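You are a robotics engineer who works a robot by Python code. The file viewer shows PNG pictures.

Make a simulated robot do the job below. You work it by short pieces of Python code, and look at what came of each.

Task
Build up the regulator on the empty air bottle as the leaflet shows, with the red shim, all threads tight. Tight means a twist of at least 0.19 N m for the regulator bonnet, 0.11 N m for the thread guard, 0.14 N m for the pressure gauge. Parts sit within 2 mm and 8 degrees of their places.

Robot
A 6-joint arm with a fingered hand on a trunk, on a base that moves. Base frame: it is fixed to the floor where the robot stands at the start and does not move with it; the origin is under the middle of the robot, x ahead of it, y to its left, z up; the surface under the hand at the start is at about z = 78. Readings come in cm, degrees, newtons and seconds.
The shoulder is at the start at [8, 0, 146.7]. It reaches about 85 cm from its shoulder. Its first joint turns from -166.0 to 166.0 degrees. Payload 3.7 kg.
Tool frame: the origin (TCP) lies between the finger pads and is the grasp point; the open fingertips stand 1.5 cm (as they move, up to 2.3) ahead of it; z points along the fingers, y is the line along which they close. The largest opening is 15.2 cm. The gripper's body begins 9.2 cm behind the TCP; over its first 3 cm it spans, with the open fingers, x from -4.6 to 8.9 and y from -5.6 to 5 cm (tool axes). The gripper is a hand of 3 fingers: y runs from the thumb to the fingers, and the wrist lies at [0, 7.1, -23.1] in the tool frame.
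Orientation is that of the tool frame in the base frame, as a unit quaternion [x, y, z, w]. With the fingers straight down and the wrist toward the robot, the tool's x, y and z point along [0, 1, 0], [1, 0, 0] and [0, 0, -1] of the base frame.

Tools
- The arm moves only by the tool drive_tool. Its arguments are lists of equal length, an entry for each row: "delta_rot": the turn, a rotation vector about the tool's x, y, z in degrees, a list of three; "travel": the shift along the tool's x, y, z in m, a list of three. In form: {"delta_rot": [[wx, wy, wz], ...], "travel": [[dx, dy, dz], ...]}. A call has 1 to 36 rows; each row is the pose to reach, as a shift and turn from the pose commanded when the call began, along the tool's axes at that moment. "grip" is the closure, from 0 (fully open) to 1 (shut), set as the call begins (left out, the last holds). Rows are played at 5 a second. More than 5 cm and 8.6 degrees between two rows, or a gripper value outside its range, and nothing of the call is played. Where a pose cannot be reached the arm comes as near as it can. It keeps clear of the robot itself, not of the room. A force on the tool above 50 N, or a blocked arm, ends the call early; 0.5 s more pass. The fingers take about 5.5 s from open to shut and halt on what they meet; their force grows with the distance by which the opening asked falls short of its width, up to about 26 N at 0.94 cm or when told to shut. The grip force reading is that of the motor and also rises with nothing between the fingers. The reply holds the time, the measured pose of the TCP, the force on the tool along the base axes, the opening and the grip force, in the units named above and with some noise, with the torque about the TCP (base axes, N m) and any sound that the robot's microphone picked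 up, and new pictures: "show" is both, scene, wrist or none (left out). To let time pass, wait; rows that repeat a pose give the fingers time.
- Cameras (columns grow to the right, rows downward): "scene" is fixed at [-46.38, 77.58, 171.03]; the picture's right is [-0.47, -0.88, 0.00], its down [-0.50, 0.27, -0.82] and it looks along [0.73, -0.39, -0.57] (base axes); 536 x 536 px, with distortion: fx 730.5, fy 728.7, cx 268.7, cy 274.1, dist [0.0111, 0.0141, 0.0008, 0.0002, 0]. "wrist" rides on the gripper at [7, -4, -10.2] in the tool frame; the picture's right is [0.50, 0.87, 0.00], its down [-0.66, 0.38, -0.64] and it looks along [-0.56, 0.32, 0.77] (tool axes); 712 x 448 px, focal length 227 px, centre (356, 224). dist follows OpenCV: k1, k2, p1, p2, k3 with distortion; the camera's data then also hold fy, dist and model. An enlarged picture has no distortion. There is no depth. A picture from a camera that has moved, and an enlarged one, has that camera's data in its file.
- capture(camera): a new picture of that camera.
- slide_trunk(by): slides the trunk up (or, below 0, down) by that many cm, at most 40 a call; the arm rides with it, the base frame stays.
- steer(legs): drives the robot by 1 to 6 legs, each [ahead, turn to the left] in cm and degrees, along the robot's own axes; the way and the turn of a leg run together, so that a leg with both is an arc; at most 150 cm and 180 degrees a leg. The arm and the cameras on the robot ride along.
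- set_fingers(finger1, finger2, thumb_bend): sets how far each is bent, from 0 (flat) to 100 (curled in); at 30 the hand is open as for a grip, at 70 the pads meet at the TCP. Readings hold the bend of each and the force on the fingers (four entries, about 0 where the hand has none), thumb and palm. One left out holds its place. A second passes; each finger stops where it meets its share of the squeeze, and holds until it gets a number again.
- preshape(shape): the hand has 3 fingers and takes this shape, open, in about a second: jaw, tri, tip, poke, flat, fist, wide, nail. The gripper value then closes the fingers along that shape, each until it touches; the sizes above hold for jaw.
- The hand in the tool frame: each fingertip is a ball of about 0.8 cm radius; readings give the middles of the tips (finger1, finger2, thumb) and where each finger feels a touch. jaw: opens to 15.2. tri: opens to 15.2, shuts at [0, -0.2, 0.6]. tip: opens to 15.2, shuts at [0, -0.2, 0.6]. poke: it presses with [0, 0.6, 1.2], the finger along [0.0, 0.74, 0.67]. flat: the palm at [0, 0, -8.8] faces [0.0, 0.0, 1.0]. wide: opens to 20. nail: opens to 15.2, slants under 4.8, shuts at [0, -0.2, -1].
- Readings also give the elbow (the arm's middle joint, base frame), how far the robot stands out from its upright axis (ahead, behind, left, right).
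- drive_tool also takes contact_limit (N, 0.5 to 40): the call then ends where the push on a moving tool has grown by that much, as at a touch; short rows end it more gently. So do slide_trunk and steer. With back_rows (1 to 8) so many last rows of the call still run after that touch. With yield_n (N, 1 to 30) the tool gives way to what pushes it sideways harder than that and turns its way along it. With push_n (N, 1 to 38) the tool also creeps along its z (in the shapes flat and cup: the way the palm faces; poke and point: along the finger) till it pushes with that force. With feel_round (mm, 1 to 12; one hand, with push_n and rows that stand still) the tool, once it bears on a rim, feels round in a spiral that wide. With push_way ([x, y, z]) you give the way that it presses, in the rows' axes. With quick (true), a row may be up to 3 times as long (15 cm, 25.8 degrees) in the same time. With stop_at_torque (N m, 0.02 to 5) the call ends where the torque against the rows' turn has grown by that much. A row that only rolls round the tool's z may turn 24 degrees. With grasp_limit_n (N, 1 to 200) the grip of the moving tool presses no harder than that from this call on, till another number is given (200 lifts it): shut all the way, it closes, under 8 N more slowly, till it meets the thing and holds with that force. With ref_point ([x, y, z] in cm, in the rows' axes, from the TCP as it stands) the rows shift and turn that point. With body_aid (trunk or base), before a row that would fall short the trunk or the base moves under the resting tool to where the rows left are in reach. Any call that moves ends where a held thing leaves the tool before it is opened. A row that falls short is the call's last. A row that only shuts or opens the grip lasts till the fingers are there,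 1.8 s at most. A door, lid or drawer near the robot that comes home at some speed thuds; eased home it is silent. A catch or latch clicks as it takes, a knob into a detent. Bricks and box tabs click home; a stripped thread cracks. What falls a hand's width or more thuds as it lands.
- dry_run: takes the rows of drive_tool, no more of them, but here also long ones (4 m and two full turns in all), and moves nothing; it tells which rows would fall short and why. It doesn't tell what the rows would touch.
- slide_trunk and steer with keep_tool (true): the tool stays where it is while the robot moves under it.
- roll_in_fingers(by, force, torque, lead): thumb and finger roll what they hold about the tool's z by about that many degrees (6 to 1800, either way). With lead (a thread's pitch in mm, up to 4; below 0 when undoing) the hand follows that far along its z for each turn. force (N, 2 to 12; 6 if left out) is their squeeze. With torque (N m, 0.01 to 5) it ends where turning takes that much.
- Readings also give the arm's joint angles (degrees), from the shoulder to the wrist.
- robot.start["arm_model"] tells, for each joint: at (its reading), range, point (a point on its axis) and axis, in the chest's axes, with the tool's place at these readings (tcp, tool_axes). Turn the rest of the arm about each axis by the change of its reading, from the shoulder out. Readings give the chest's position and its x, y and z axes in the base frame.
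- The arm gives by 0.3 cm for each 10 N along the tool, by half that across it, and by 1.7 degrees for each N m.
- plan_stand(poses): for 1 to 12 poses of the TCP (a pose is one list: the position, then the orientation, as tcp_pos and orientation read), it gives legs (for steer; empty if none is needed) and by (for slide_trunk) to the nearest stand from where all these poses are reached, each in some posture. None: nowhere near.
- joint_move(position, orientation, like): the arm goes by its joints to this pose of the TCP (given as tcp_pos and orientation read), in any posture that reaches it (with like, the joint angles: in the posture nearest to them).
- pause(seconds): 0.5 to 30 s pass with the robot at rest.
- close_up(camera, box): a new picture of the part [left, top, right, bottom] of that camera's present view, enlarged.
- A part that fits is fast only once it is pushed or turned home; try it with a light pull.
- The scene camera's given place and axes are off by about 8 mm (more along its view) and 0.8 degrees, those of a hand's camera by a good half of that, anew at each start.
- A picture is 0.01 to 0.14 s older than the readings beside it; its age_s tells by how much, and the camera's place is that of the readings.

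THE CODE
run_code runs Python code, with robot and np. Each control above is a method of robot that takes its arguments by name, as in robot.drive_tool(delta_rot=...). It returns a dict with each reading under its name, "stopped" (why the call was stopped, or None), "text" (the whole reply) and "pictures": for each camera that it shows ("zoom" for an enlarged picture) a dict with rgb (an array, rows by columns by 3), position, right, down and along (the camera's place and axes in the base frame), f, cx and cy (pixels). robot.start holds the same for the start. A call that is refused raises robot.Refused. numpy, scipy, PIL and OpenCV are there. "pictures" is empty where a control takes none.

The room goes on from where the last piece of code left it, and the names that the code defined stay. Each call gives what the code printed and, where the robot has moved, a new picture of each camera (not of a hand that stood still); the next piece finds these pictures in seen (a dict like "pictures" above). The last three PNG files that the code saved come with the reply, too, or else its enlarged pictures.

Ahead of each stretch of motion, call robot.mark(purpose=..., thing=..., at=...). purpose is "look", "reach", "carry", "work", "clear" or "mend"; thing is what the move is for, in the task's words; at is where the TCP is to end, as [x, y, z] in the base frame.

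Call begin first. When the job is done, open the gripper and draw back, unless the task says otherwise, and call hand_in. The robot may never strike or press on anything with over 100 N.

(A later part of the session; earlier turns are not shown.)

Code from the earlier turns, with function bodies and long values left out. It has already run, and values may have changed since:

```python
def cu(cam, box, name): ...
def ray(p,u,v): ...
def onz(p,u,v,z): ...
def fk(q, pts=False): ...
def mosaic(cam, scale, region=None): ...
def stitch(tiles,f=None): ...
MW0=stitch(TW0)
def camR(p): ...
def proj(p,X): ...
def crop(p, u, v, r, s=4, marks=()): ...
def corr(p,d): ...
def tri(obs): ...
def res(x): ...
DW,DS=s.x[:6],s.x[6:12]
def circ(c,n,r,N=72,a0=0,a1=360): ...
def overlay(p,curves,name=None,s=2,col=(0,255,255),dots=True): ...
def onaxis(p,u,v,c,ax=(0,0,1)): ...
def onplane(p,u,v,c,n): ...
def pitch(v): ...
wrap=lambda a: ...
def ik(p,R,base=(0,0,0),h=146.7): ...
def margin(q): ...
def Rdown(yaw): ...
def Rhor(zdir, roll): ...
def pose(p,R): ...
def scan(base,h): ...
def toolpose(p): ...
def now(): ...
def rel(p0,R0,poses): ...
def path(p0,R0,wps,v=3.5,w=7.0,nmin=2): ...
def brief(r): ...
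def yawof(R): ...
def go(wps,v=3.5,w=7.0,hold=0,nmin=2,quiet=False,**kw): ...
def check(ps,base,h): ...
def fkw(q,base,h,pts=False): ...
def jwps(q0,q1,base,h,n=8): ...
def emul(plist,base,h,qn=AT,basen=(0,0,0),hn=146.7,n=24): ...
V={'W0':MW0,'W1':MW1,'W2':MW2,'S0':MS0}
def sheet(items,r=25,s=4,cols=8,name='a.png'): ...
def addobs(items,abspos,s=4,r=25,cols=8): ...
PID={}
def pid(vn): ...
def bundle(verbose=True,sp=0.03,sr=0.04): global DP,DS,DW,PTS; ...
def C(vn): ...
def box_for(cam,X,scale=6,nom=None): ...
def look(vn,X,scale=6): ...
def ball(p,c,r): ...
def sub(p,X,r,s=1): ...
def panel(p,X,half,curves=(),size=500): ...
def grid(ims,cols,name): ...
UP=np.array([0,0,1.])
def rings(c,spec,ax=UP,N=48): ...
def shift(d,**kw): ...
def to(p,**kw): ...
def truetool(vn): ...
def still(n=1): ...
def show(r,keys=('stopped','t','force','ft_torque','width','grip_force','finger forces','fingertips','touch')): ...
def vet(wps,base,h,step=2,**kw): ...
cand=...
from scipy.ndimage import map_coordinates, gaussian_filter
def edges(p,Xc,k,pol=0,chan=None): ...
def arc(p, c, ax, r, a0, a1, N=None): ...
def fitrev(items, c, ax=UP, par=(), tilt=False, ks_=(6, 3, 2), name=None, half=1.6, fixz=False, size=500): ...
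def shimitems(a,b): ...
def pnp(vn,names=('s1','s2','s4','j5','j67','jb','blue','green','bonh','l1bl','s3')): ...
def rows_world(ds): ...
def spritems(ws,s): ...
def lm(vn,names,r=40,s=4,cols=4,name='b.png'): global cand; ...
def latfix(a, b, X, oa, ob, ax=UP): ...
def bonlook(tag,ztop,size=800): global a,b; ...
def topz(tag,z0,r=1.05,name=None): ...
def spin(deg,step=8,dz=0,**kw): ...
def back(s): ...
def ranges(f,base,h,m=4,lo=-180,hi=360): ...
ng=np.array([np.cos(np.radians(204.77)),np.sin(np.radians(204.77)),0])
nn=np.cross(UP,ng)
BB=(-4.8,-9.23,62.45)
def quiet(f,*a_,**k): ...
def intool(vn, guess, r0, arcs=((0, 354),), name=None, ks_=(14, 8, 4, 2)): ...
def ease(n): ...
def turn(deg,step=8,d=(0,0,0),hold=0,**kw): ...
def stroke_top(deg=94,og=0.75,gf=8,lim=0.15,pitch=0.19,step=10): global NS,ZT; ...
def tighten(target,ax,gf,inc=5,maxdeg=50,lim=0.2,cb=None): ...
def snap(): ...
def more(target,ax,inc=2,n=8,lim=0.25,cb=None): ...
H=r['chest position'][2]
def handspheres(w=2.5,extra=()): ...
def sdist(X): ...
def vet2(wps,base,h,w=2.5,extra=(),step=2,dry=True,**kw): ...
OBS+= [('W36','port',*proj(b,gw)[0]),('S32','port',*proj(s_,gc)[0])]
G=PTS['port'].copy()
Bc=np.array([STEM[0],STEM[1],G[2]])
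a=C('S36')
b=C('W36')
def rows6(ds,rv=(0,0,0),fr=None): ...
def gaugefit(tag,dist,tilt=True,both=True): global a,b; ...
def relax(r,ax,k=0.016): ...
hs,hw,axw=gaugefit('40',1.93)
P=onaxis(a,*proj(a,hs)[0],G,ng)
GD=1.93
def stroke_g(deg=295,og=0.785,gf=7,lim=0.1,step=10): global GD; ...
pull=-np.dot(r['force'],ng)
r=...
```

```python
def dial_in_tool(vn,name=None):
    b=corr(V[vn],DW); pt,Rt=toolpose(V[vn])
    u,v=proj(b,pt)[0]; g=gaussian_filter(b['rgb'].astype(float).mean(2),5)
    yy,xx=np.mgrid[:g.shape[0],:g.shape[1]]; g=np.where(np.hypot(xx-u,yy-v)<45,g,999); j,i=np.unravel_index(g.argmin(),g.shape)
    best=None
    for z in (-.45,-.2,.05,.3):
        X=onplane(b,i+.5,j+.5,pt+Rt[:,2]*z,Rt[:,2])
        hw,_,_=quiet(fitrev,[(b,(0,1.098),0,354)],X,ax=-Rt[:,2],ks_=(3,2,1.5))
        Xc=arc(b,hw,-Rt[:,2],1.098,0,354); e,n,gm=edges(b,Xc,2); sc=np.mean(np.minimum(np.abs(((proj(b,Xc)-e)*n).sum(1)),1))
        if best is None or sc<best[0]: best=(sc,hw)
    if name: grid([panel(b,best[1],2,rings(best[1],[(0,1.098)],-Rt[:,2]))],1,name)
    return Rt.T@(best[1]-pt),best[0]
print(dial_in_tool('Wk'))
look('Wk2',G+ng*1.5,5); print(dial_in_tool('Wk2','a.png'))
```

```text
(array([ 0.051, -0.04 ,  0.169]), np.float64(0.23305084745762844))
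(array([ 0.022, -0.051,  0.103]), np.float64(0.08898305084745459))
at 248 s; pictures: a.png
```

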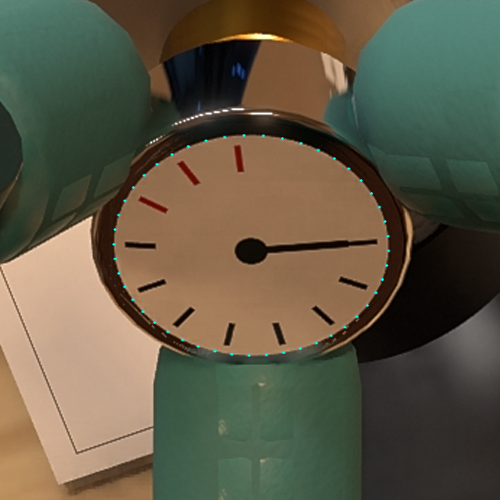

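```python
def gdist(tag='k'):
    global GD
    X=G+ng*GD; a=look('S'+tag,X-ng,6)
    hs,_,_=quiet(fitrev,[(a,(0,1.098),0,354)],X,ax=ng,ks_=(3,2,1.5),fixz=True)
    P=onaxis(a,*proj(a,hs)[0],G,ng); GD=(P-G)@ng
    return panel(a,G+ng,2.5,rings(hs,[(0,1.098)],ng),size=400)
gs_=[]
def stroke_g(deg=295,og=0.785,gf=7,lim=0.1,step=9):
    global GD
    r=robot.drive_tool(**still(1),grip=og)
    look('Wk',G+ng*(GD-.5),5); e,sc=dial_in_tool('Wk'); e0=e-[0.04,-.02,-.12]; e=np.where(np.abs(e0)>0.04,np.clip(e0*[.5,.5,1],[-.08,-.08,-.3],[.08,.08,.3]),0)*(sc<.4)
    r=turn(-deg,step=18,d=e); print('back',r['stopped'],r['force'],r['finger forces'])
    GD-=0.08; gs_.append(gdist())
    r=robot.drive_tool(**still(1),grip=1,grasp_limit_n=gf)
    r=turn(deg,step=step,d=(0,0,0.1*deg/360),stop_at_torque=lim)
    print('dist before',round(GD,3),'off',e0,'F',r['force'],'T',round(np.dot(r['ft_torque'],ng),3),r['joint angles'],r['stopped'])
    return r
for i in range(4):
    r=stroke_g(step=9 if i<1 else 7)
    if r['stopped'] or np.dot(r['ft_torque'],ng)>0.1: break
show(r); grid(gs_,4,'a.png')
a=look('S41',G+ng,6); b=look('W41',G+ng,5); grid([panel(a,G+ng,3,size=700),panel(b,G+ng,2.5,size=700)],2,'b.png')
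```

```text
back None [0.2, -0.5, 0.1] [0.1, 0.1, 0.1, 0.1, 0.1, 0.0]
dist before 1.862 off [-0.024  0.043  0.308] F [1.5, 2.3, 1.1] T 0.014 [44.1, -6.0, 0.0, 95.0, 140.2, -45.1, 6.4] None
back None [0.3, -0.2, -0.4] [0.0, 0.0, 0.0, 0.1, 0.0, 0.1]
Traceback (most recent call last):
  File "code78", line 20, in <module>
    r=stroke_g(step=9 if i<1 else 7)
  File "code78", line 16, in stroke_g
    r=turn(deg,step=step,d=(0,0,0.1*deg/360),stop_at_torque=lim)
  File "code58", line 6, in turn
    return robot.drive_tool(delta_rot=[[0,0,float(deg*x)] for x in t],travel=[(np.array(d,float)*x/100).tolist() for x in t],**kw)
           ~~~~~~~~~~~~~~~~^^^^^^^^^^^^^^^^^^^^^^^^^^^^^^^^^^^^^^^^^^^^^^^^^^^^^^^^^^^^^^^^^^^^^^^^^^^^^^^^^^^^^^^^^^^^^^^^^^^^^^^
Refused: delta_rot must be a list of 1 to 36 entries
at 269 s; pictures: scene, wrist, 688_zoom.png, 693_zoom.png, 695_zoom.png
```

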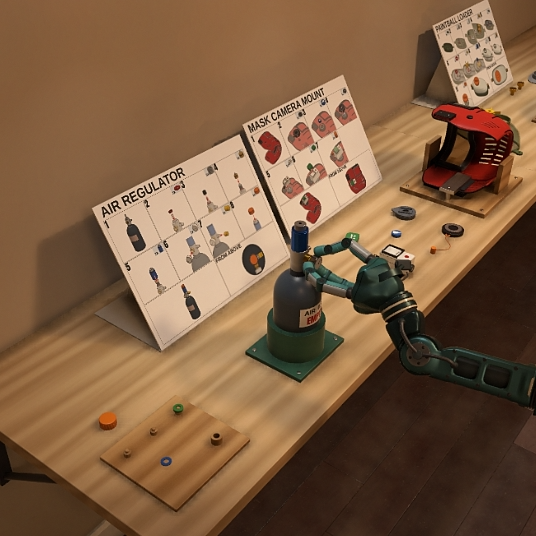

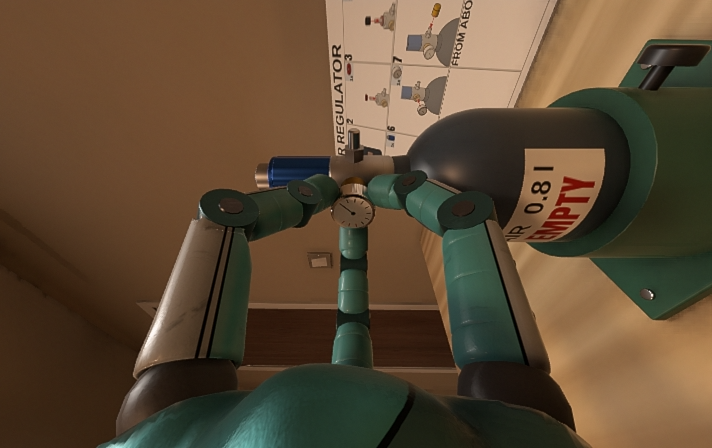

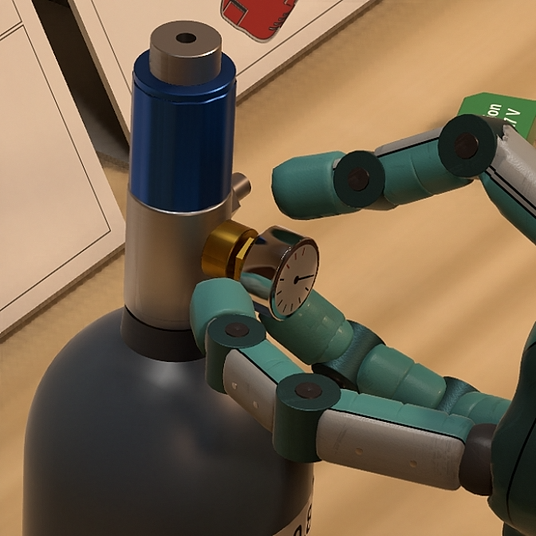

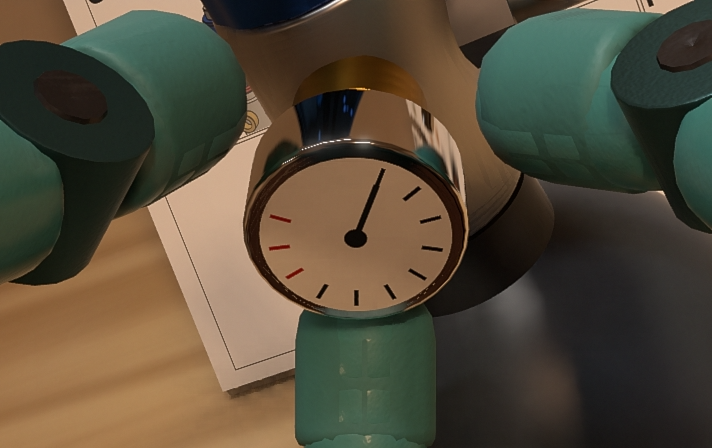

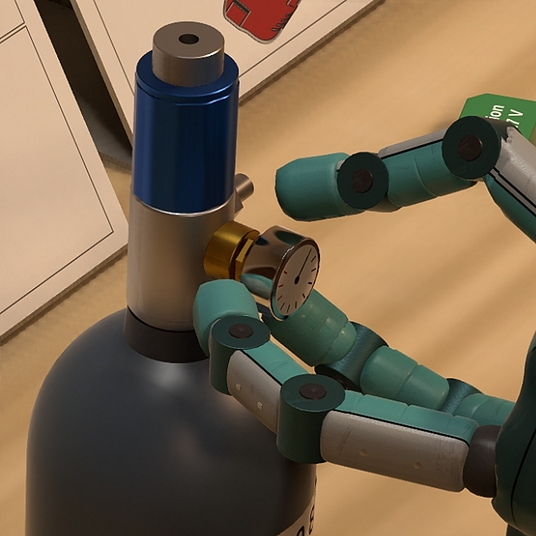

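```python
print(GD)
def run_g(deg=295,lim=0.09):
    for k_ in range(2):
        r=turn(deg/2,step=7,d=(0,0,0.1*deg/720),stop_at_torque=lim)
        print('F',r['force'],'T',round(np.dot(r['ft_torque'],ng),3),r['joint angles'],r['stopped'])
        if r['stopped'] or np.dot(r['ft_torque'],ng)>0.08: return r,True
    return r,False
r,done=run_g(); show(r)
a=look('S41',G+ng,6); b=look('W41',G+ng,5); grid([panel(a,G+ng,3,size=700),panel(b,G+ng,2.5,size=700)],2,'b.png')
```

```text
1.796081000867219
F [0.4, 0.8, -1.0] T 0.019 [34.4, -4.4, 0.0, 121.7, -4.2, -67.1, 1.8] None
F [-0.3, 0.0, 0.6] T 0.018 [44.9, -5.1, 0.0, 118.3, 34.9, -62.1, 10.4] stopped in row 8: the torque grew by the amount asked; the commanded pose is now the measured one
t: 276.5
tcp_pos: [42.75, 19.42, 99.61]
force: [-0.3, 0.0, 0.6]
ft_torque: [-0.02, 0.0, 0.02]
width: 2.16
grip_force: 6.7
bend: [65.0, 65.0, 64.0]
finger forces: [6.5, 6.6, 0.1, 0.0, 6.5, 0.1]
fingertips: [[1.56, 0.94, 0.59], [-1.58, 0.88, 0.63], [0.0, -1.92, 0.6]]
touch: [[1.02, 0.7, 0.69], [-1.07, 0.62, 0.6], [-0.08, -1.29, 0.6]]
joint angles: [44.9, -5.1, 0.0, 118.3, 34.9, -62.1, 10.4]
joints allow a turn about the tool's z of: [120.0, -210.0]
stopped in row 8: the torque grew by the amount asked; the commanded pose is now the measured one
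at 277 s; pictures: scene, wrist, b.png
```

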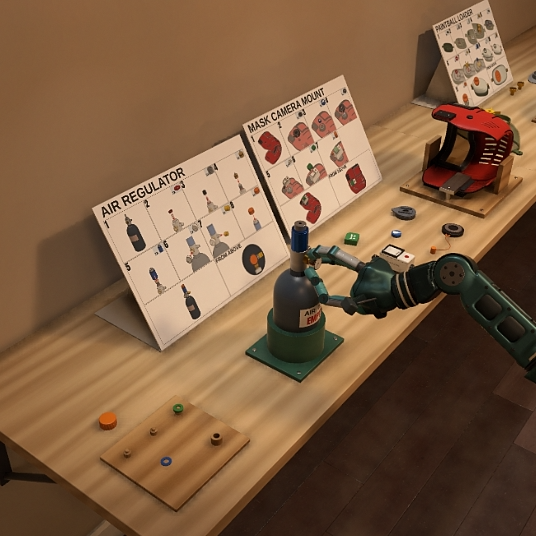

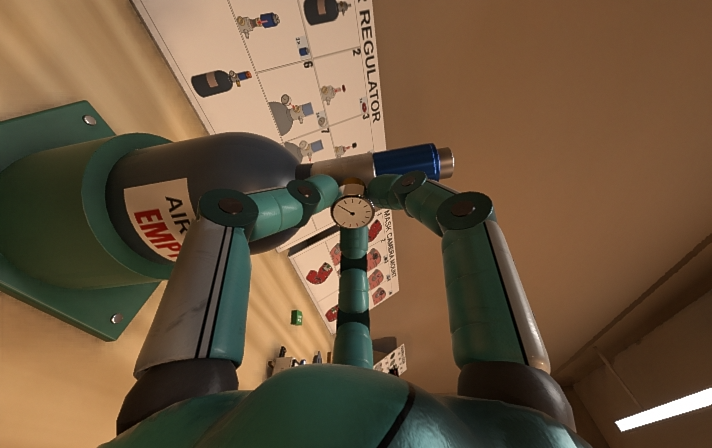

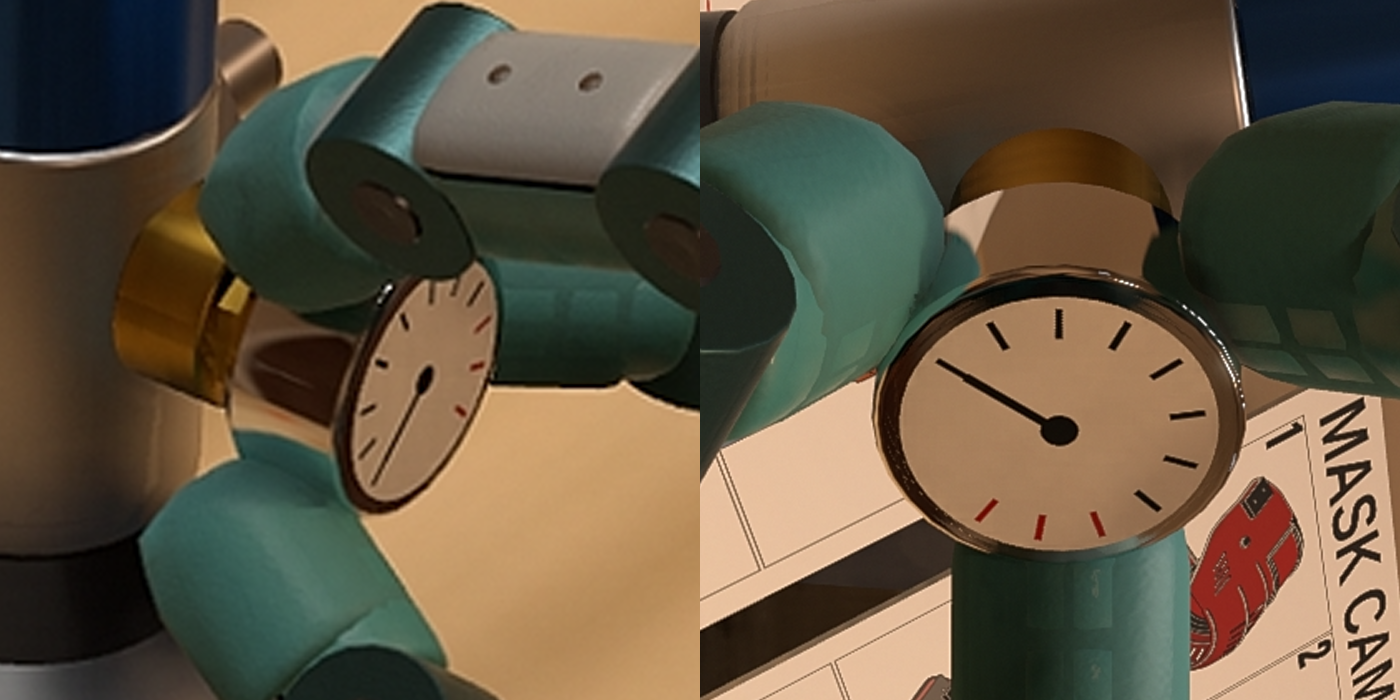

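```python
snaps=[]
def snap(): snaps.append(panel(look('Sk',G+ng,6),G+ng*1.2,2.2,size=400))
snap()
r=robot.drive_tool(**still(1),grip=1,grasp_limit_n=12); brief(r)
r=more(0.2,-ng,inc=2.5,n=10,lim=0.22,cb=snap); show(r); grid(snaps,4,'a.png')
```

```text
{'stopped': None, 't': 277.2, 'tcp_pos': [42.76, 19.44, 99.62], 'force': [0.3, 0.4, 0.2], 'ft_torque': [-0.05, 0.01, -0.02], 'width': 2.21, 'grip_force': 12.1, 'joint angles': [44.8, -5.0, 0.0, 118.3, 34.9, -62.2, 10.5]}
0 torque 0.143 [-0.13, -0.06, 0.02] [0.1, -0.1, 0.0] [11.1, 10.4, 0.0, 0.1, 11.0, 0.1] None []
1 torque 0.175 [-0.16, -0.07, 0.03] [0.7, 0.5, 0.1] [11.1, 10.7, 0.1, 0.1, 11.2, 0.1] None []
2 torque 0.197 [-0.18, -0.08, 0.04] [-0.2, 0.1, 1.3] [11.1, 10.9, 0.1, 0.0, 11.5, 0.1] None []
3 torque 0.179 [-0.17, -0.06, 0.03] [0.5, 0.5, 0.6] [10.7, 10.5, 0.0, 0.0, 11.6, 0.0] None []
4 torque 0.233 [-0.22, -0.08, -0.02] [1.3, -0.4, 0.6] [9.9, 10.9, 0.1, 0.1, 11.1, 0.0] None []
t: 282.9
tcp_pos: [42.77, 19.41, 99.62]
force: [1.3, -0.4, 0.6]
ft_torque: [-0.22, -0.08, -0.02]
width: 2.18
grip_force: 11.9
bend: [65.0, 65.0, 64.0]
finger forces: [9.9, 10.9, 0.1, 0.1, 11.1, 0.0]
fingertips: [[1.49, 0.83, 0.56], [-1.58, 0.88, 0.63], [0.0, -1.92, 0.6]]
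touch: [[1.07, 0.57, 0.63], [-1.07, 0.57, 0.69], [0.03, -1.26, 0.57]]
joint angles: [47.1, -5.2, 0.0, 116.2, 46.0, -60.4, 12.2]
joints allow a turn about the tool's z of: [110.0, -220.0]
at 283 s; pictures: scene, wrist, a.png
```

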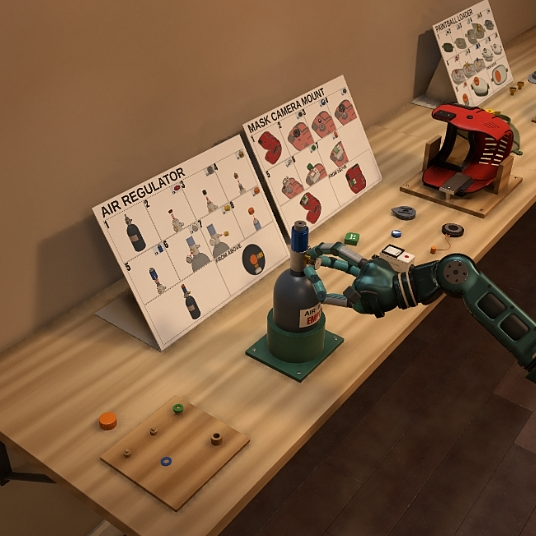

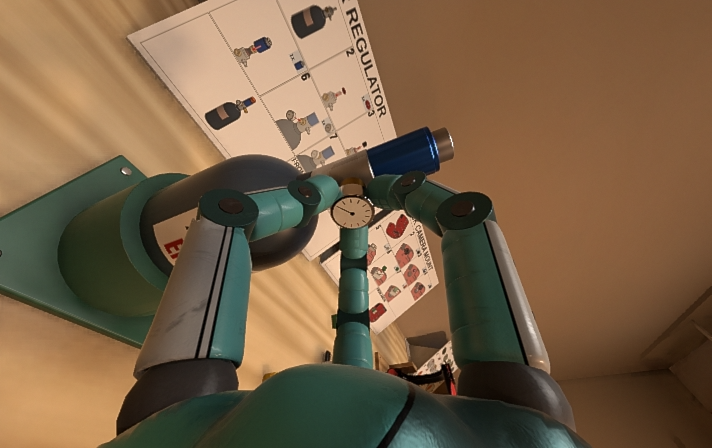

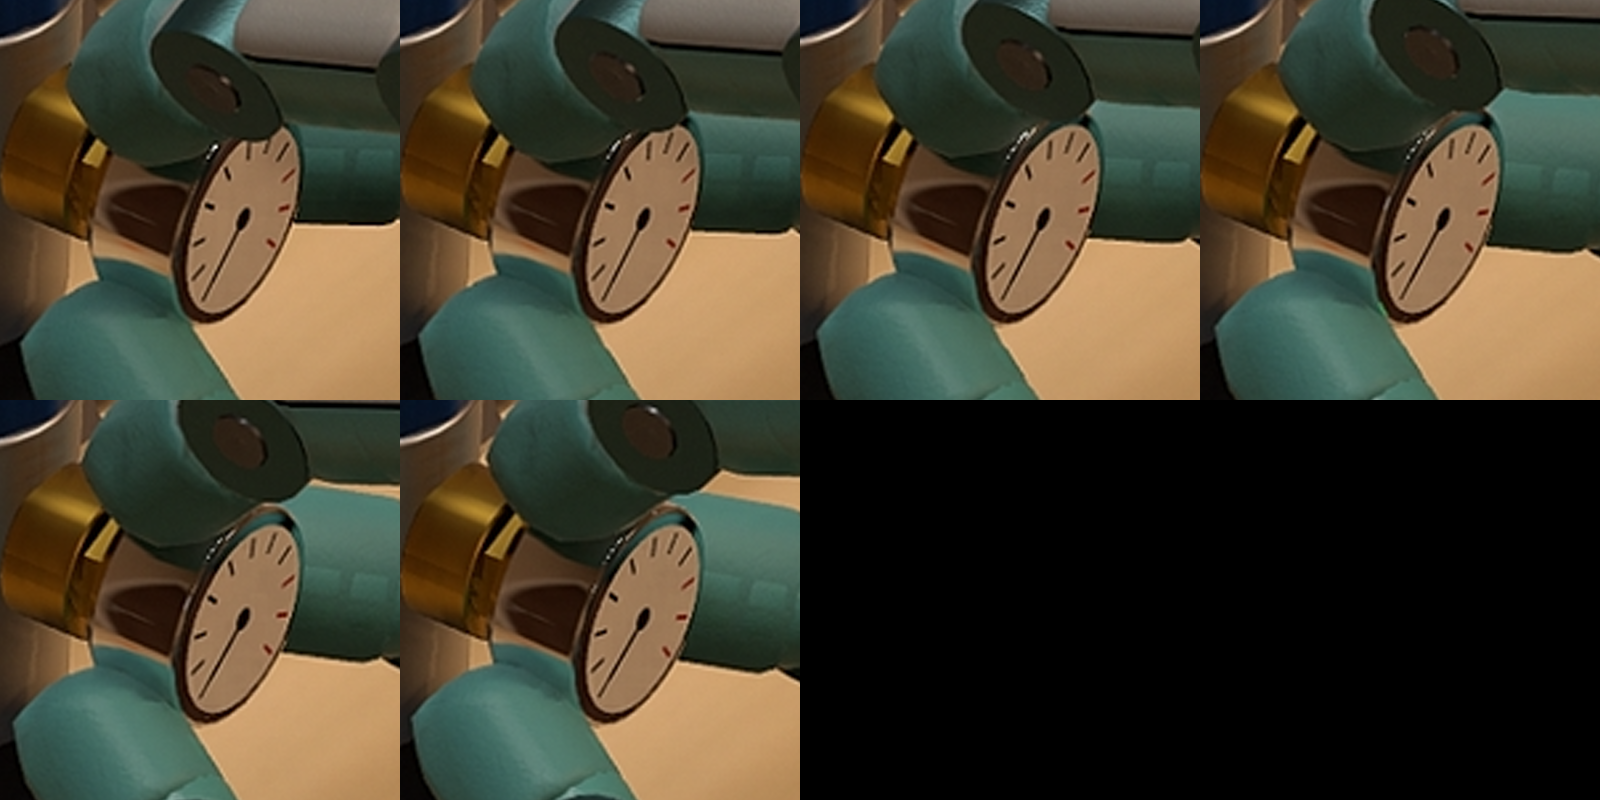

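```python
YC=PTS['ycap'].copy(); s_=look('S42',YC,6)
ys=[(0,.55),(-.1,.65),(-1.6,.65)]
lf=C('W0')
grid([panel(s_,YC-UP*.8,2,rings(YC,ys)),panel(C('W0'),YC-UP*.8,2,rings(YC,ys)),crop(MW0,2190,390,125,2)],3,'a.png')
GOUT,GR=3.4,1.5
for h in (122,119):
    print(h); check([((YC[0],YC[1],79.9),Rdown(y)) for y in (150,165,225,240)],BB,h)
    check([(Bc+nn*d,Rhor(-nn,t)) for t in (-40,-50,-60,-120) for d in (7,3.8)],BB,h)
p0,R0=now()
qa=ik(p0+ng*5,R0,BB,H)[0]; qb=ik((YC[0],YC[1],83+11),Rdown(160),BB,H)[0]; print(qa,qb)
for (p,R),t in zip(jwps(qa,qb,BB,H,8),np.linspace(1/8,1,8)): print(p.round(1),R[:,2].round(2))
```

```text
122
[51.  -0.  79.9] (array([  55.,   32.,    0.,   83.,  -23.,  -82., -147.]), np.float64(25.4))
[51.  -0.  79.9] (array([  57.,   31.,    0.,   86.,  -13.,  -78., -162.]), np.float64(10.2))
[51.  -0.  79.9] (array([ 66.,  34.,   0.,  80.,  29., -85., 137.]), np.float64(29.5))
[51.  -0.  79.9] (array([ 67.,  36.,   0.,  75.,  36., -91., 123.]), np.float64(23.6))
[49.2 14.8 99.6] (array([  68.,   54.,    0.,   44.,   61.,  -96., -132.]), np.float64(18.9))
[47.8 17.7 99.6] (array([  66.,   50.,    0.,   53.,   61.,  -96., -126.]), np.float64(19.0))
[49.2 14.8 99.6] (array([  69.,   52.,    0.,   47.,   66.,  -92., -139.]), np.float64(22.7))
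[47.8 17.7 99.6] (array([  66.,   47.,    0.,   56.,   65.,  -92., -133.]), np.float64(23.4))
[49.2 14.8 99.6] (array([  69.,   50.,    0.,   49.,   71.,  -89., -147.]), np.float64(25.4))
[47.8 17.7 99.6] (array([  66.,   46.,    0.,   57.,   70.,  -87., -141.]), np.float64(27.6))
[49.2 14.8 99.6] (array([ 69.,  56.,   0.,  21., 109., -90., 142.]), np.float64(19.0))
[47.8 17.7 99.6] (array([ 66.,  47.,   0.,  40., 109., -84., 151.]), np.float64(21.5))
119
[51.  -0.  79.9] (array([  55.,   34.,    0.,   86.,  -23.,  -87., -149.]), np.float64(23.3))
[51.  -0.  79.9] (array([  57.,   33.,    0.,   89.,  -13.,  -84., -163.]), np.float64(9.0))
[51.  -0.  79.9] (array([ 66.,  35.,   0.,  84.,  29., -90., 139.]), np.float64(24.9))
[51.  -0.  79.9] (array([ 67.,  38.,   0.,  79.,  36., -96., 126.]), np.float64(19.3))
[49.2 14.8 99.6] (array([  68.,   55.,    0.,   49.,   62.,  -99., -127.]), np.float64(16.1))
[47.8 17.7 99.6] (array([  66.,   51.,    0.,   58.,   62.,  -99., -121.]), np.float64(16.4))
[49.2 14.8 99.6] (array([  69.,   52.,    0.,   52.,   66.,  -95., -133.]), np.float64(20.3))
[47.8 17.7 99.6] (array([  66.,   48.,    0.,   60.,   66.,  -94., -128.]), np.float64(21.1))
[49.2 14.8 99.6] (array([  69.,   50.,    0.,   54.,   71.,  -91., -141.]), np.float64(24.4))
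[47.8 17.7 99.6] (array([  66.,   47.,    0.,   62.,   70.,  -89., -136.]), np.float64(25.7))
[49.2 14.8 99.6] (array([ 69.,  51.,   0.,  38., 109., -86., 154.]), np.float64(18.5))
[47.8 17.7 99.6] (array([ 66.,  45.,   0.,  49., 108., -82., 158.]), np.float64(14.0))
[ 49.191 -13.384   0.    123.817  47.66  -61.364  10.132] [  56.722   33.883    0.      89.595  -16.23   -86.536 -158.733]
[ 40.8  18.9 100.5] [0.83 0.55 0.11]
[ 42.7  20.4 100.1] [0.7  0.71 0.09]
[44.3 21.  98.5] [ 0.56  0.83 -0.04]
[45.8 20.2 96.1] [ 0.43  0.86 -0.27]
[47.4 17.5 93.6] [ 0.3   0.79 -0.53]
[48.9 12.9 92. ] [ 0.2   0.6  -0.77]
[50.1  6.9 92. ] [ 0.1   0.33 -0.94]
[51. -0. 94.] [ 0. -0. -1.]
at 283 s; pictures: a.png
```

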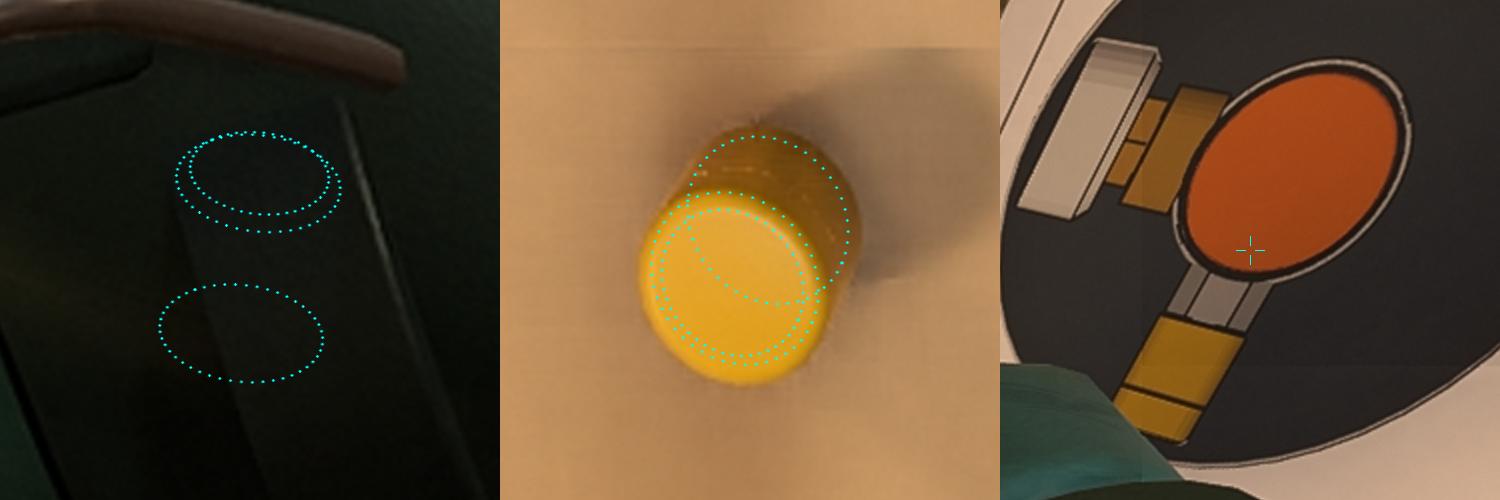

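```python
qa=ik(p0+ng*4,R0,BB,H)[0]; qb=ik((YC[0],YC[1],83+10),Rdown(155),BB,H)[0]
wps=[(p0+ng*4,R0)]
for t in np.linspace(1/8,1,8):
    q=qa+(qb-qa)*t; q[0]+=17*np.sin(np.pi*t); q[1]-=3*np.sin(np.pi*t); wps.append(fkw(q,BB,H))
wps[-1]=(np.array([YC[0],YC[1],93]),Rdown(155))
vet2(wps,BB,H,w=3.3)
```

```text
[41.4 19.  99.7] [ 47.  -8.   0. 119.  46. -60.  12.] marg 28 clear 0.2 ('bottle', 9)
[39.6 16.9 99.7] [ 51. -12.   0. 122.  45. -63.   6.] marg 25 clear 1.7 ('bottle', 14)
[42.3 14.9 99.5] [ 55.  -8.   0. 119.  41. -64.  -5.] marg 28 clear 1.5 ('bottle', 14)
[44.3 12.8 99.1] [ 59.  -5.   0. 117.  36. -67. -17.] marg 30 clear 2.9 ('bottle', 5)
[45.9 10.9 98.1] [ 62.  -3.   0. 114.  31. -67. -29.] marg 33 clear 4.1 ('bottle', 5)
[47.2  9.1 96.9] [ 65.   0.   0. 111.  26. -70. -41.] marg 36 clear 5.4 ('bottle', 6)
[48.2  7.5 95.4] [ 68.   3.   0. 109.  21. -71. -53.] marg 38 clear 6.4 ('bottle', 5)
[48.9  6.1 93.7] [ 69.   6.   0. 106.  17. -73. -65.] marg 41 clear 7.3 ('bottle', 5)
[49.3  4.9 92.2] [ 70.  10.   0. 104.  12. -75. -77.] marg 40 clear 8.7 ('bottle', 5)
[49.6  3.9 90.9] [ 69.  13.   0. 101.   7. -76. -88.] marg 39 clear 8.8 ('table', 16)
[49.8  3.  90. ] [ 68.  16.   0.  99.   3. -78. -99.] marg 37 clear 8.6 ('table', 15)
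[49.9  2.2 89.4] [  67.   19.    0.   97.   -2.  -79. -110.] marg 36 clear 8.3 ('table', 14)
[50.1  1.5 89.5] [  65.   23.    0.   95.   -6.  -81. -121.] marg 34 clear 8.5 ('table', 4)
[50.3  0.9 90. ] [  62.   26.    0.   92.  -11.  -83. -132.] marg 32 clear 9.1 ('table', 4)
[50.6  0.4 91.1] [  59.   30.    0.   90.  -15.  -84. -142.] marg 30 clear 10.4 ('table', 4)
[50.9  0.1 92.6] [  57.   33.    0.   88.  -19.  -86. -152.] marg 20 clear 10.6 ('bottle', 11)
[51. -0. 93.] [  56.   34.    0.   88.  -20.  -86. -154.] marg 18 clear 10.6 ('bottle', 11)
32 would fall short: row 32 (row 32: joint 6 at its end (1 is at the shoulder); short by 0.1 cm and 50.0 degrees; another posture of the arm reaches the last pose; with body_aid the robot looks for a place from which the rows are in reach)
at 283 s; pictures: scene, wrist
```

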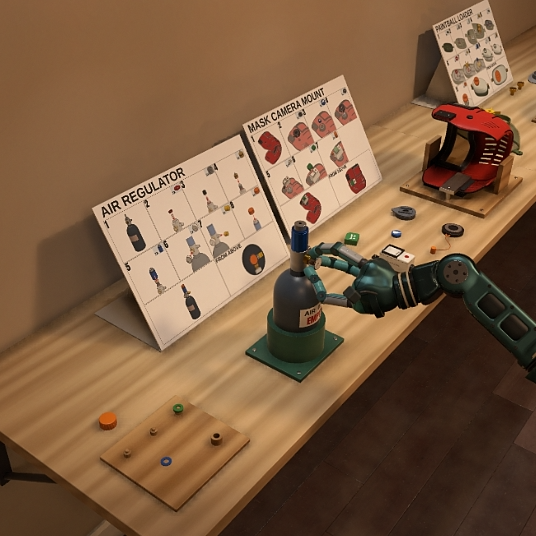

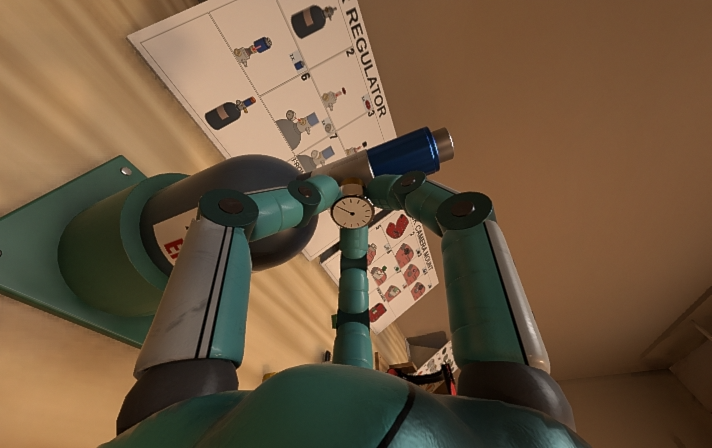

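```python
qa=ik(p0+ng*5.5,R0,BB,H)[0]
wps=[(p0+ng*5,R0)]
for t in np.linspace(1/8,1,8):
    q=qa+(qb-qa)*t; q[0]+=17*np.sin(np.pi*t); q[1]-=3*np.sin(np.pi*t); p,R=fkw(q,BB,H); p[2]=99.6+(93.3-99.6)*t; wps.append((p,R))
wps[-1]=(np.array([YC[0],YC[1],93.3]),Rdown(155))
vet2(wps,BB,H,w=3.3,dry=False,step=3)
robot.mark(purpose='clear',thing='pressure gauge',at=(p0+ng*5).round(1).tolist())
r=robot.drive_tool(**still(1),grip=0.785); brief(r)
robot.mark(purpose='reach',thing='yellow dust cap',at=[51.0,0.0,79.95])
r=go(wps[:5],w=7.5,quiet=True)
if r['stopped'] is None:
    r=go(wps[5:],w=7.5,quiet=True,grip=0.82)
if r['stopped'] is None:
    r=robot.slide_trunk(by=-10); show(r); H=r['chest position'][2]; print(H)
V['W43']=stitch(mosaic('wrist',4,[0,0,712,336]))
a=look('S43',YC,6); b=look('S43_st',Bc,6); w_=look('W43_c',YC,6)
ys=[(0,.6),(-.12,.73),(-1.6,.73)]
grid([panel(a,YC,4,rings(YC,ys)),panel(b,Bc+ng,5),panel(w_,YC,2.5,rings(YC,ys))],3,'a.png')
lm('W43',('s2','s4','s1','jb','l1bl','redbtn'),cols=3)
```

```text
[41.3 19.  99.7] [ 47.  -8.   0. 119.  46. -60.  12.] marg 28 clear 0.2 ('bottle', 9)
[39.4 15.7 99.4] [ 53. -13.   0. 123.  44. -64.   1.] marg 24 clear 2.4 ('bottle', 14)
[42.8 12.7 98.6] [ 59.  -8.   0. 118.  37. -66. -17.] marg 29 clear 3.0 ('bottle', 4)
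[45.4  9.9 97.9] [ 64.  -3.   0. 115.  30. -70. -34.] marg 32 clear 4.8 ('bottle', 5)
[47.2  7.5 97.2] [ 68.   2.   0. 114.  22. -75. -51.] marg 33 clear 7.1 ('bottle', 6)
[48.3  5.5 96.5] [ 70.   8.   0. 112.  14. -81. -68.] marg 34 clear 8.7 ('bottle', 5)
[48.9  3.8 95.8] [ 70.  15.   0. 110.   8. -87. -86.] marg 28 clear 10.6 ('bottle', 5)
[49.3  2.5 95.2] [  68.   21.    0.  106.    1.  -90. -104.] marg 25 clear 12.5 ('bottle', 4)
[49.7  1.5 94.6] [  65.   26.    0.  101.   -6.  -91. -122.] marg 24 clear 12.1 ('bottle', 11)
[50.2  0.6 93.9] [  61.   30.    0.   95.  -13.  -90. -138.] marg 25 clear 11.4 ('bottle', 11)
[50.9  0.1 93.4] [  57.   34.    0.   89.  -19.  -87. -152.] marg 20 clear 10.8 ('bottle', 11)
[51.  -0.  93.3] [  56.   34.    0.   88.  -20.  -86. -154.] marg 18 clear 10.7 ('bottle', 11)
{'stopped': None, 't': 284.1, 'tcp_pos': [42.7, 19.46, 99.61], 'force': [-0.5, -0.3, 0.8], 'ft_torque': [-0.01, 0.03, 0.03], 'width': 3.14, 'grip_force': 0.1, 'joint angles': [47.1, -5.3, 0.0, 116.2, 46.3, -60.3, 12.3]}
{'stopped': None, 't': 287.8, 'tcp_pos': [48.39, 5.39, 96.62], 'force': [-0.1, -0.3, 0.2], 'ft_torque': [0.0, -0.01, 0.0], 'width': 3.16, 'grip_force': 0.0, 'joint angles': [69.5, 9.0, 0.0, 112.1, 13.5, -81.6, -69.4]}
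now [48.559  5.314 96.597] err [0.181 0.017 0.147] rot err [ 0.127 -0.124 -0.16 ]
{'stopped': None, 't': 291.3, 'tcp_pos': [50.87, 0.1, 93.12], 'force': [-0.7, 0.4, 0.9], 'ft_torque': [-0.02, 0.01, 0.0], 'width': 2.57, 'grip_force': 0.0, 'joint angles': [56.0, 33.9, 0.0, 87.8, -19.6, -86.7, -153.6]}
now [50.832  0.177 93.145] err [-0.18   0.178 -0.155] rot err [ 0.004  0.324 -0.163]
t: 293.0
tcp_pos: [51.02, 0.07, 83.28]
force: [0.7, -0.3, -0.3]
ft_torque: [0.0, -0.01, 0.02]
width: 2.57
grip_force: 0.0
bend: [63.0, 63.0, 63.0]
finger forces: [0.0, 0.0, 0.0, 0.0, 0.0, 0.0]
fingertips: [[1.89, 1.11, 0.62], [-1.95, 1.16, 0.63], [0.04, -2.17, 0.6]]
joint angles: [56.0, 33.9, 0.0, 87.8, -19.6, -86.6, -153.5]
121.83
at 293 s; pictures: scene, wrist, a.png, b.png
```

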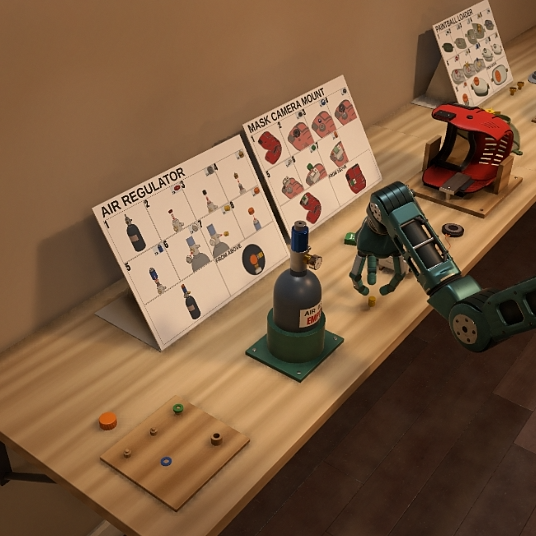

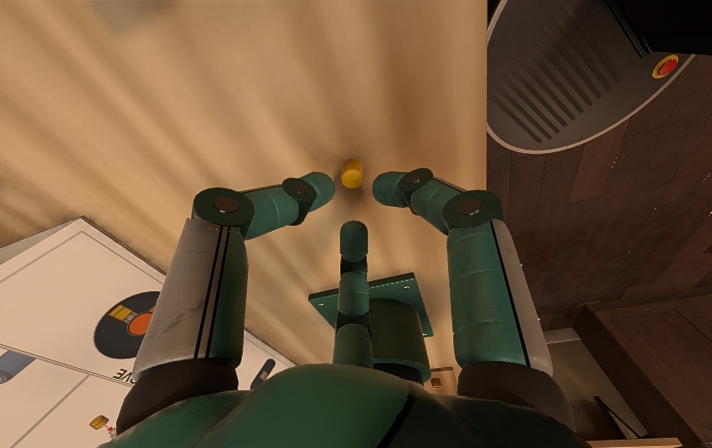

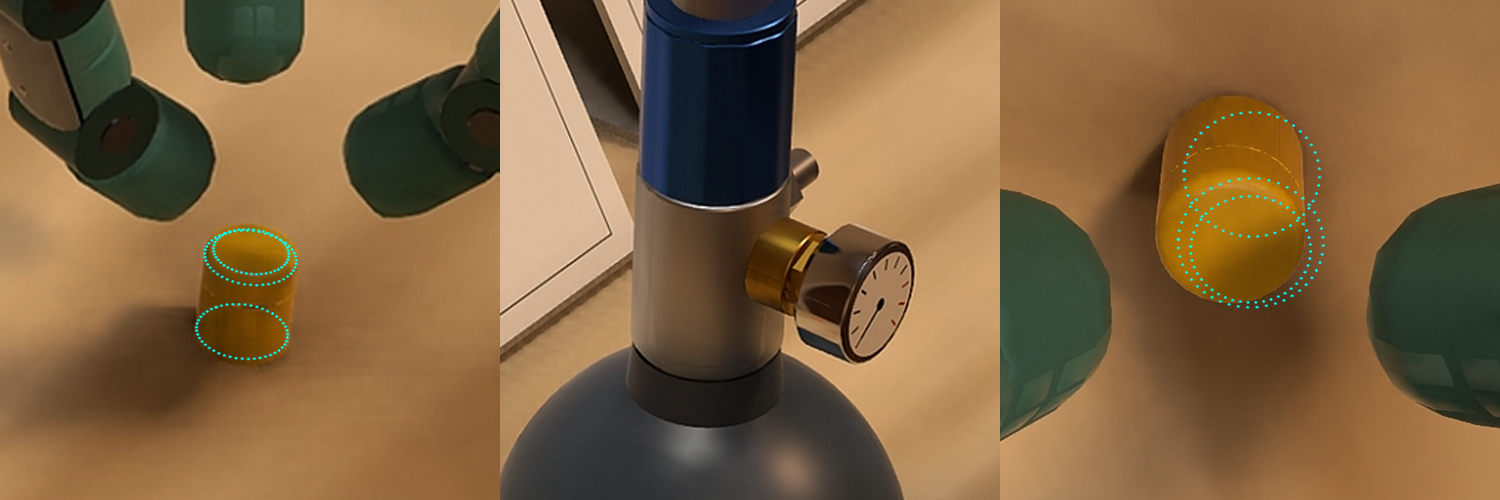

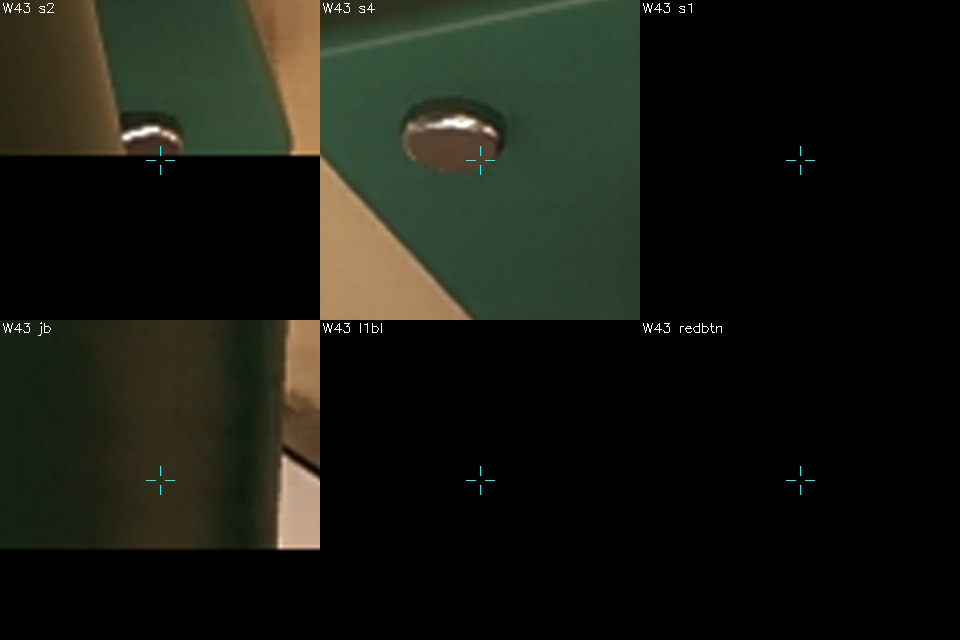

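```python
addobs(cand,[None,(453,146)],r=40,cols=3)
def capitems(p,L=None):
    return [(p,lambda q:(-.06,q[0]-.06),130,230),(p,lambda q:(-.3,-1.4,q[0]),'side',1),(p,lambda q:(-.3,-1.4,q[0]),'side',-1),(p,lambda q:(-q[1],q[0]),-50,50)]
cS,_,prS=fitrev(capitems(a),YC,par=(.74,1.65),fixz=True,ks_=(4,3,2),name='a.png')
cW,_,prW=fitrev(capitems(w_),YC+[.21,-.1,0],par=(.74,1.65),fixz=True,ks_=(8,5,3,2),name='b.png')
OBS+=[('W43_c','ycap2',*proj(w_,cW)[0]),('S43','ycap2',*proj(a,cS)[0])]; PID['S43']='S0'
PTS['s3']=PTS['s2']+PTS['s4']-PTS['s1']
lm('W43',('l1br','s3'),cols=2,name='c.png')
```

```text
centre [51.119 -0.086 79.798] axis [-0. -0.  1.] par [0.727 1.842] med res 0.08
code31:29: RuntimeWarning: invalid value encountered in arccos
  d=p['position']-x[:3]; d=np.linalg.norm(d-a*(d@a)); th=a1*np.degrees(np.arccos(g[2]/d))
centre [51.222 -0.035 79.798] axis [0. 0. 1.] par [0.76  1.826] med res 0.03
at 293 s; pictures: a.png, b.png, c.png
```

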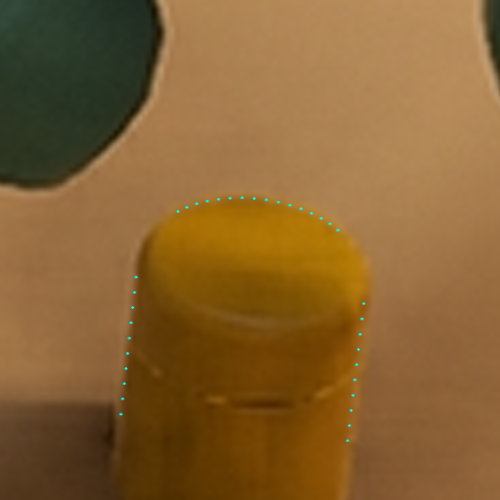

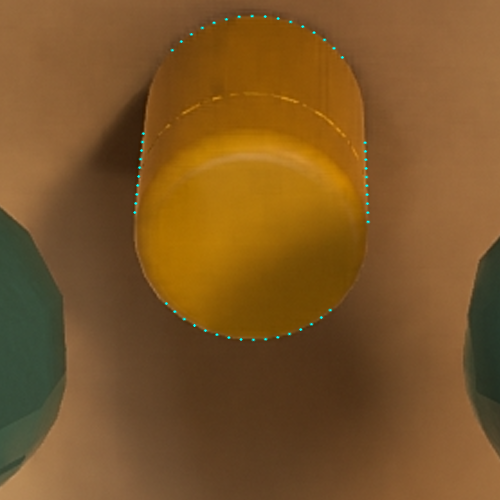

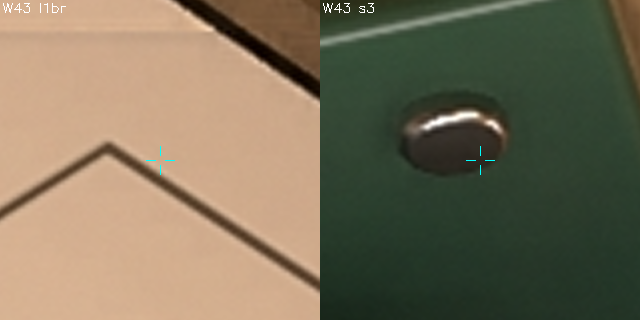

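```python
addobs(cand,[(108,147),(455,148)],r=40,cols=2)
bundle(False,sp=0.07,sr=0.1)
pt,Rt=truetool('W43'); YC=PTS['ycap2'].copy(); print(pt,Rt[:,2],YC,PTS['ycap'],PTS['stem'],PTS['port'])
cW,_,prW=fitrev(capitems(C('W43_c')),YC,par=(.75,1.8),fixz=True,ks_=(3,2))
d=np.array([YC[0],YC[1],YC[2]-prW[1]+1.75])-pt; print(d,pt+d)
r=robot.drive_tool(**rows_world([[d[0],d[1],d[2]*f] for f in (.15,.35,.55,.75,.88,.95,1)]),contact_limit=3); brief(r)
r=robot.drive_tool(**still(1),grip=1,grasp_limit_n=5); show(r)
a=look('S44',YC,6); b=look('W44',YC-UP*.5,6)
ys=[(-.06,.69),(-1.8,.75)]
grid([panel(a,YC-UP*.5,3,rings(YC,ys),size=700),panel(b,YC-UP*.5,2,rings(YC,ys),size=700)],2,'b.png'); print(now()[0])
```

```text
cost 31.56500480123618 
DW [ 0.24   0.237 -0.066 -0.142 -0.4   -0.172] +- [0.036 0.049 0.059 0.054 0.062 0.064] 
DS [ 0.172  0.299  0.313 -0.161  0.449 -0.451] +- [0.142 0.155 0.137 0.065 0.061 0.052]
[50.936  0.124 83.372] [-0.004  0.003 -1.   ] [51.086 -0.017 79.863] [51.063 -0.01  79.775] [ 46.253  21.179 104.325] [44.092 20.201 99.621]
centre [51.085 -0.017 79.863] axis [0. 0. 1.] par [0.756 1.815] med res 0.08
[ 0.15  -0.142 -3.573] [51.086 -0.017 79.798]
{'stopped': None, 't': 295.2, 'tcp_pos': [51.03, -0.11, 79.54], 'force': [0.5, 0.0, -0.5], 'ft_torque': [0.04, -0.01, 0.01], 'width': 2.57, 'grip_force': 0.1, 'joint angles': [56.3, 31.7, 0.0, 83.5, -19.7, -80.4, -151.5]}
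t: 296.5
tcp_pos: [51.16, -0.06, 79.73]
force: [0.3, 0.4, -0.5]
mean force: [-0.33, -0.24, 0.23]
ft_torque: [-0.01, 0.0, 0.0]
width: 1.27
grip_force: 4.8
bend: [68.0, 68.0, 66.0]
finger forces: [4.6, 4.9, 0.0, 0.0, 4.5, 0.0]
fingertips: [[1.03, 0.62, 0.66], [-1.18, 0.71, 0.62], [0.02, -1.38, 0.58]]
touch: [[0.57, 0.35, 0.51], [-0.72, 0.32, 0.5], [0.03, -0.72, 0.53]]
joint angles: [56.3, 31.9, 0.0, 83.2, -19.7, -80.4, -151.5]
joints allow a turn about the tool's z of: [110.0, -20.0]
[51.087 -0.014 79.647]
at 296 s; pictures: scene, wrist, b.png
```

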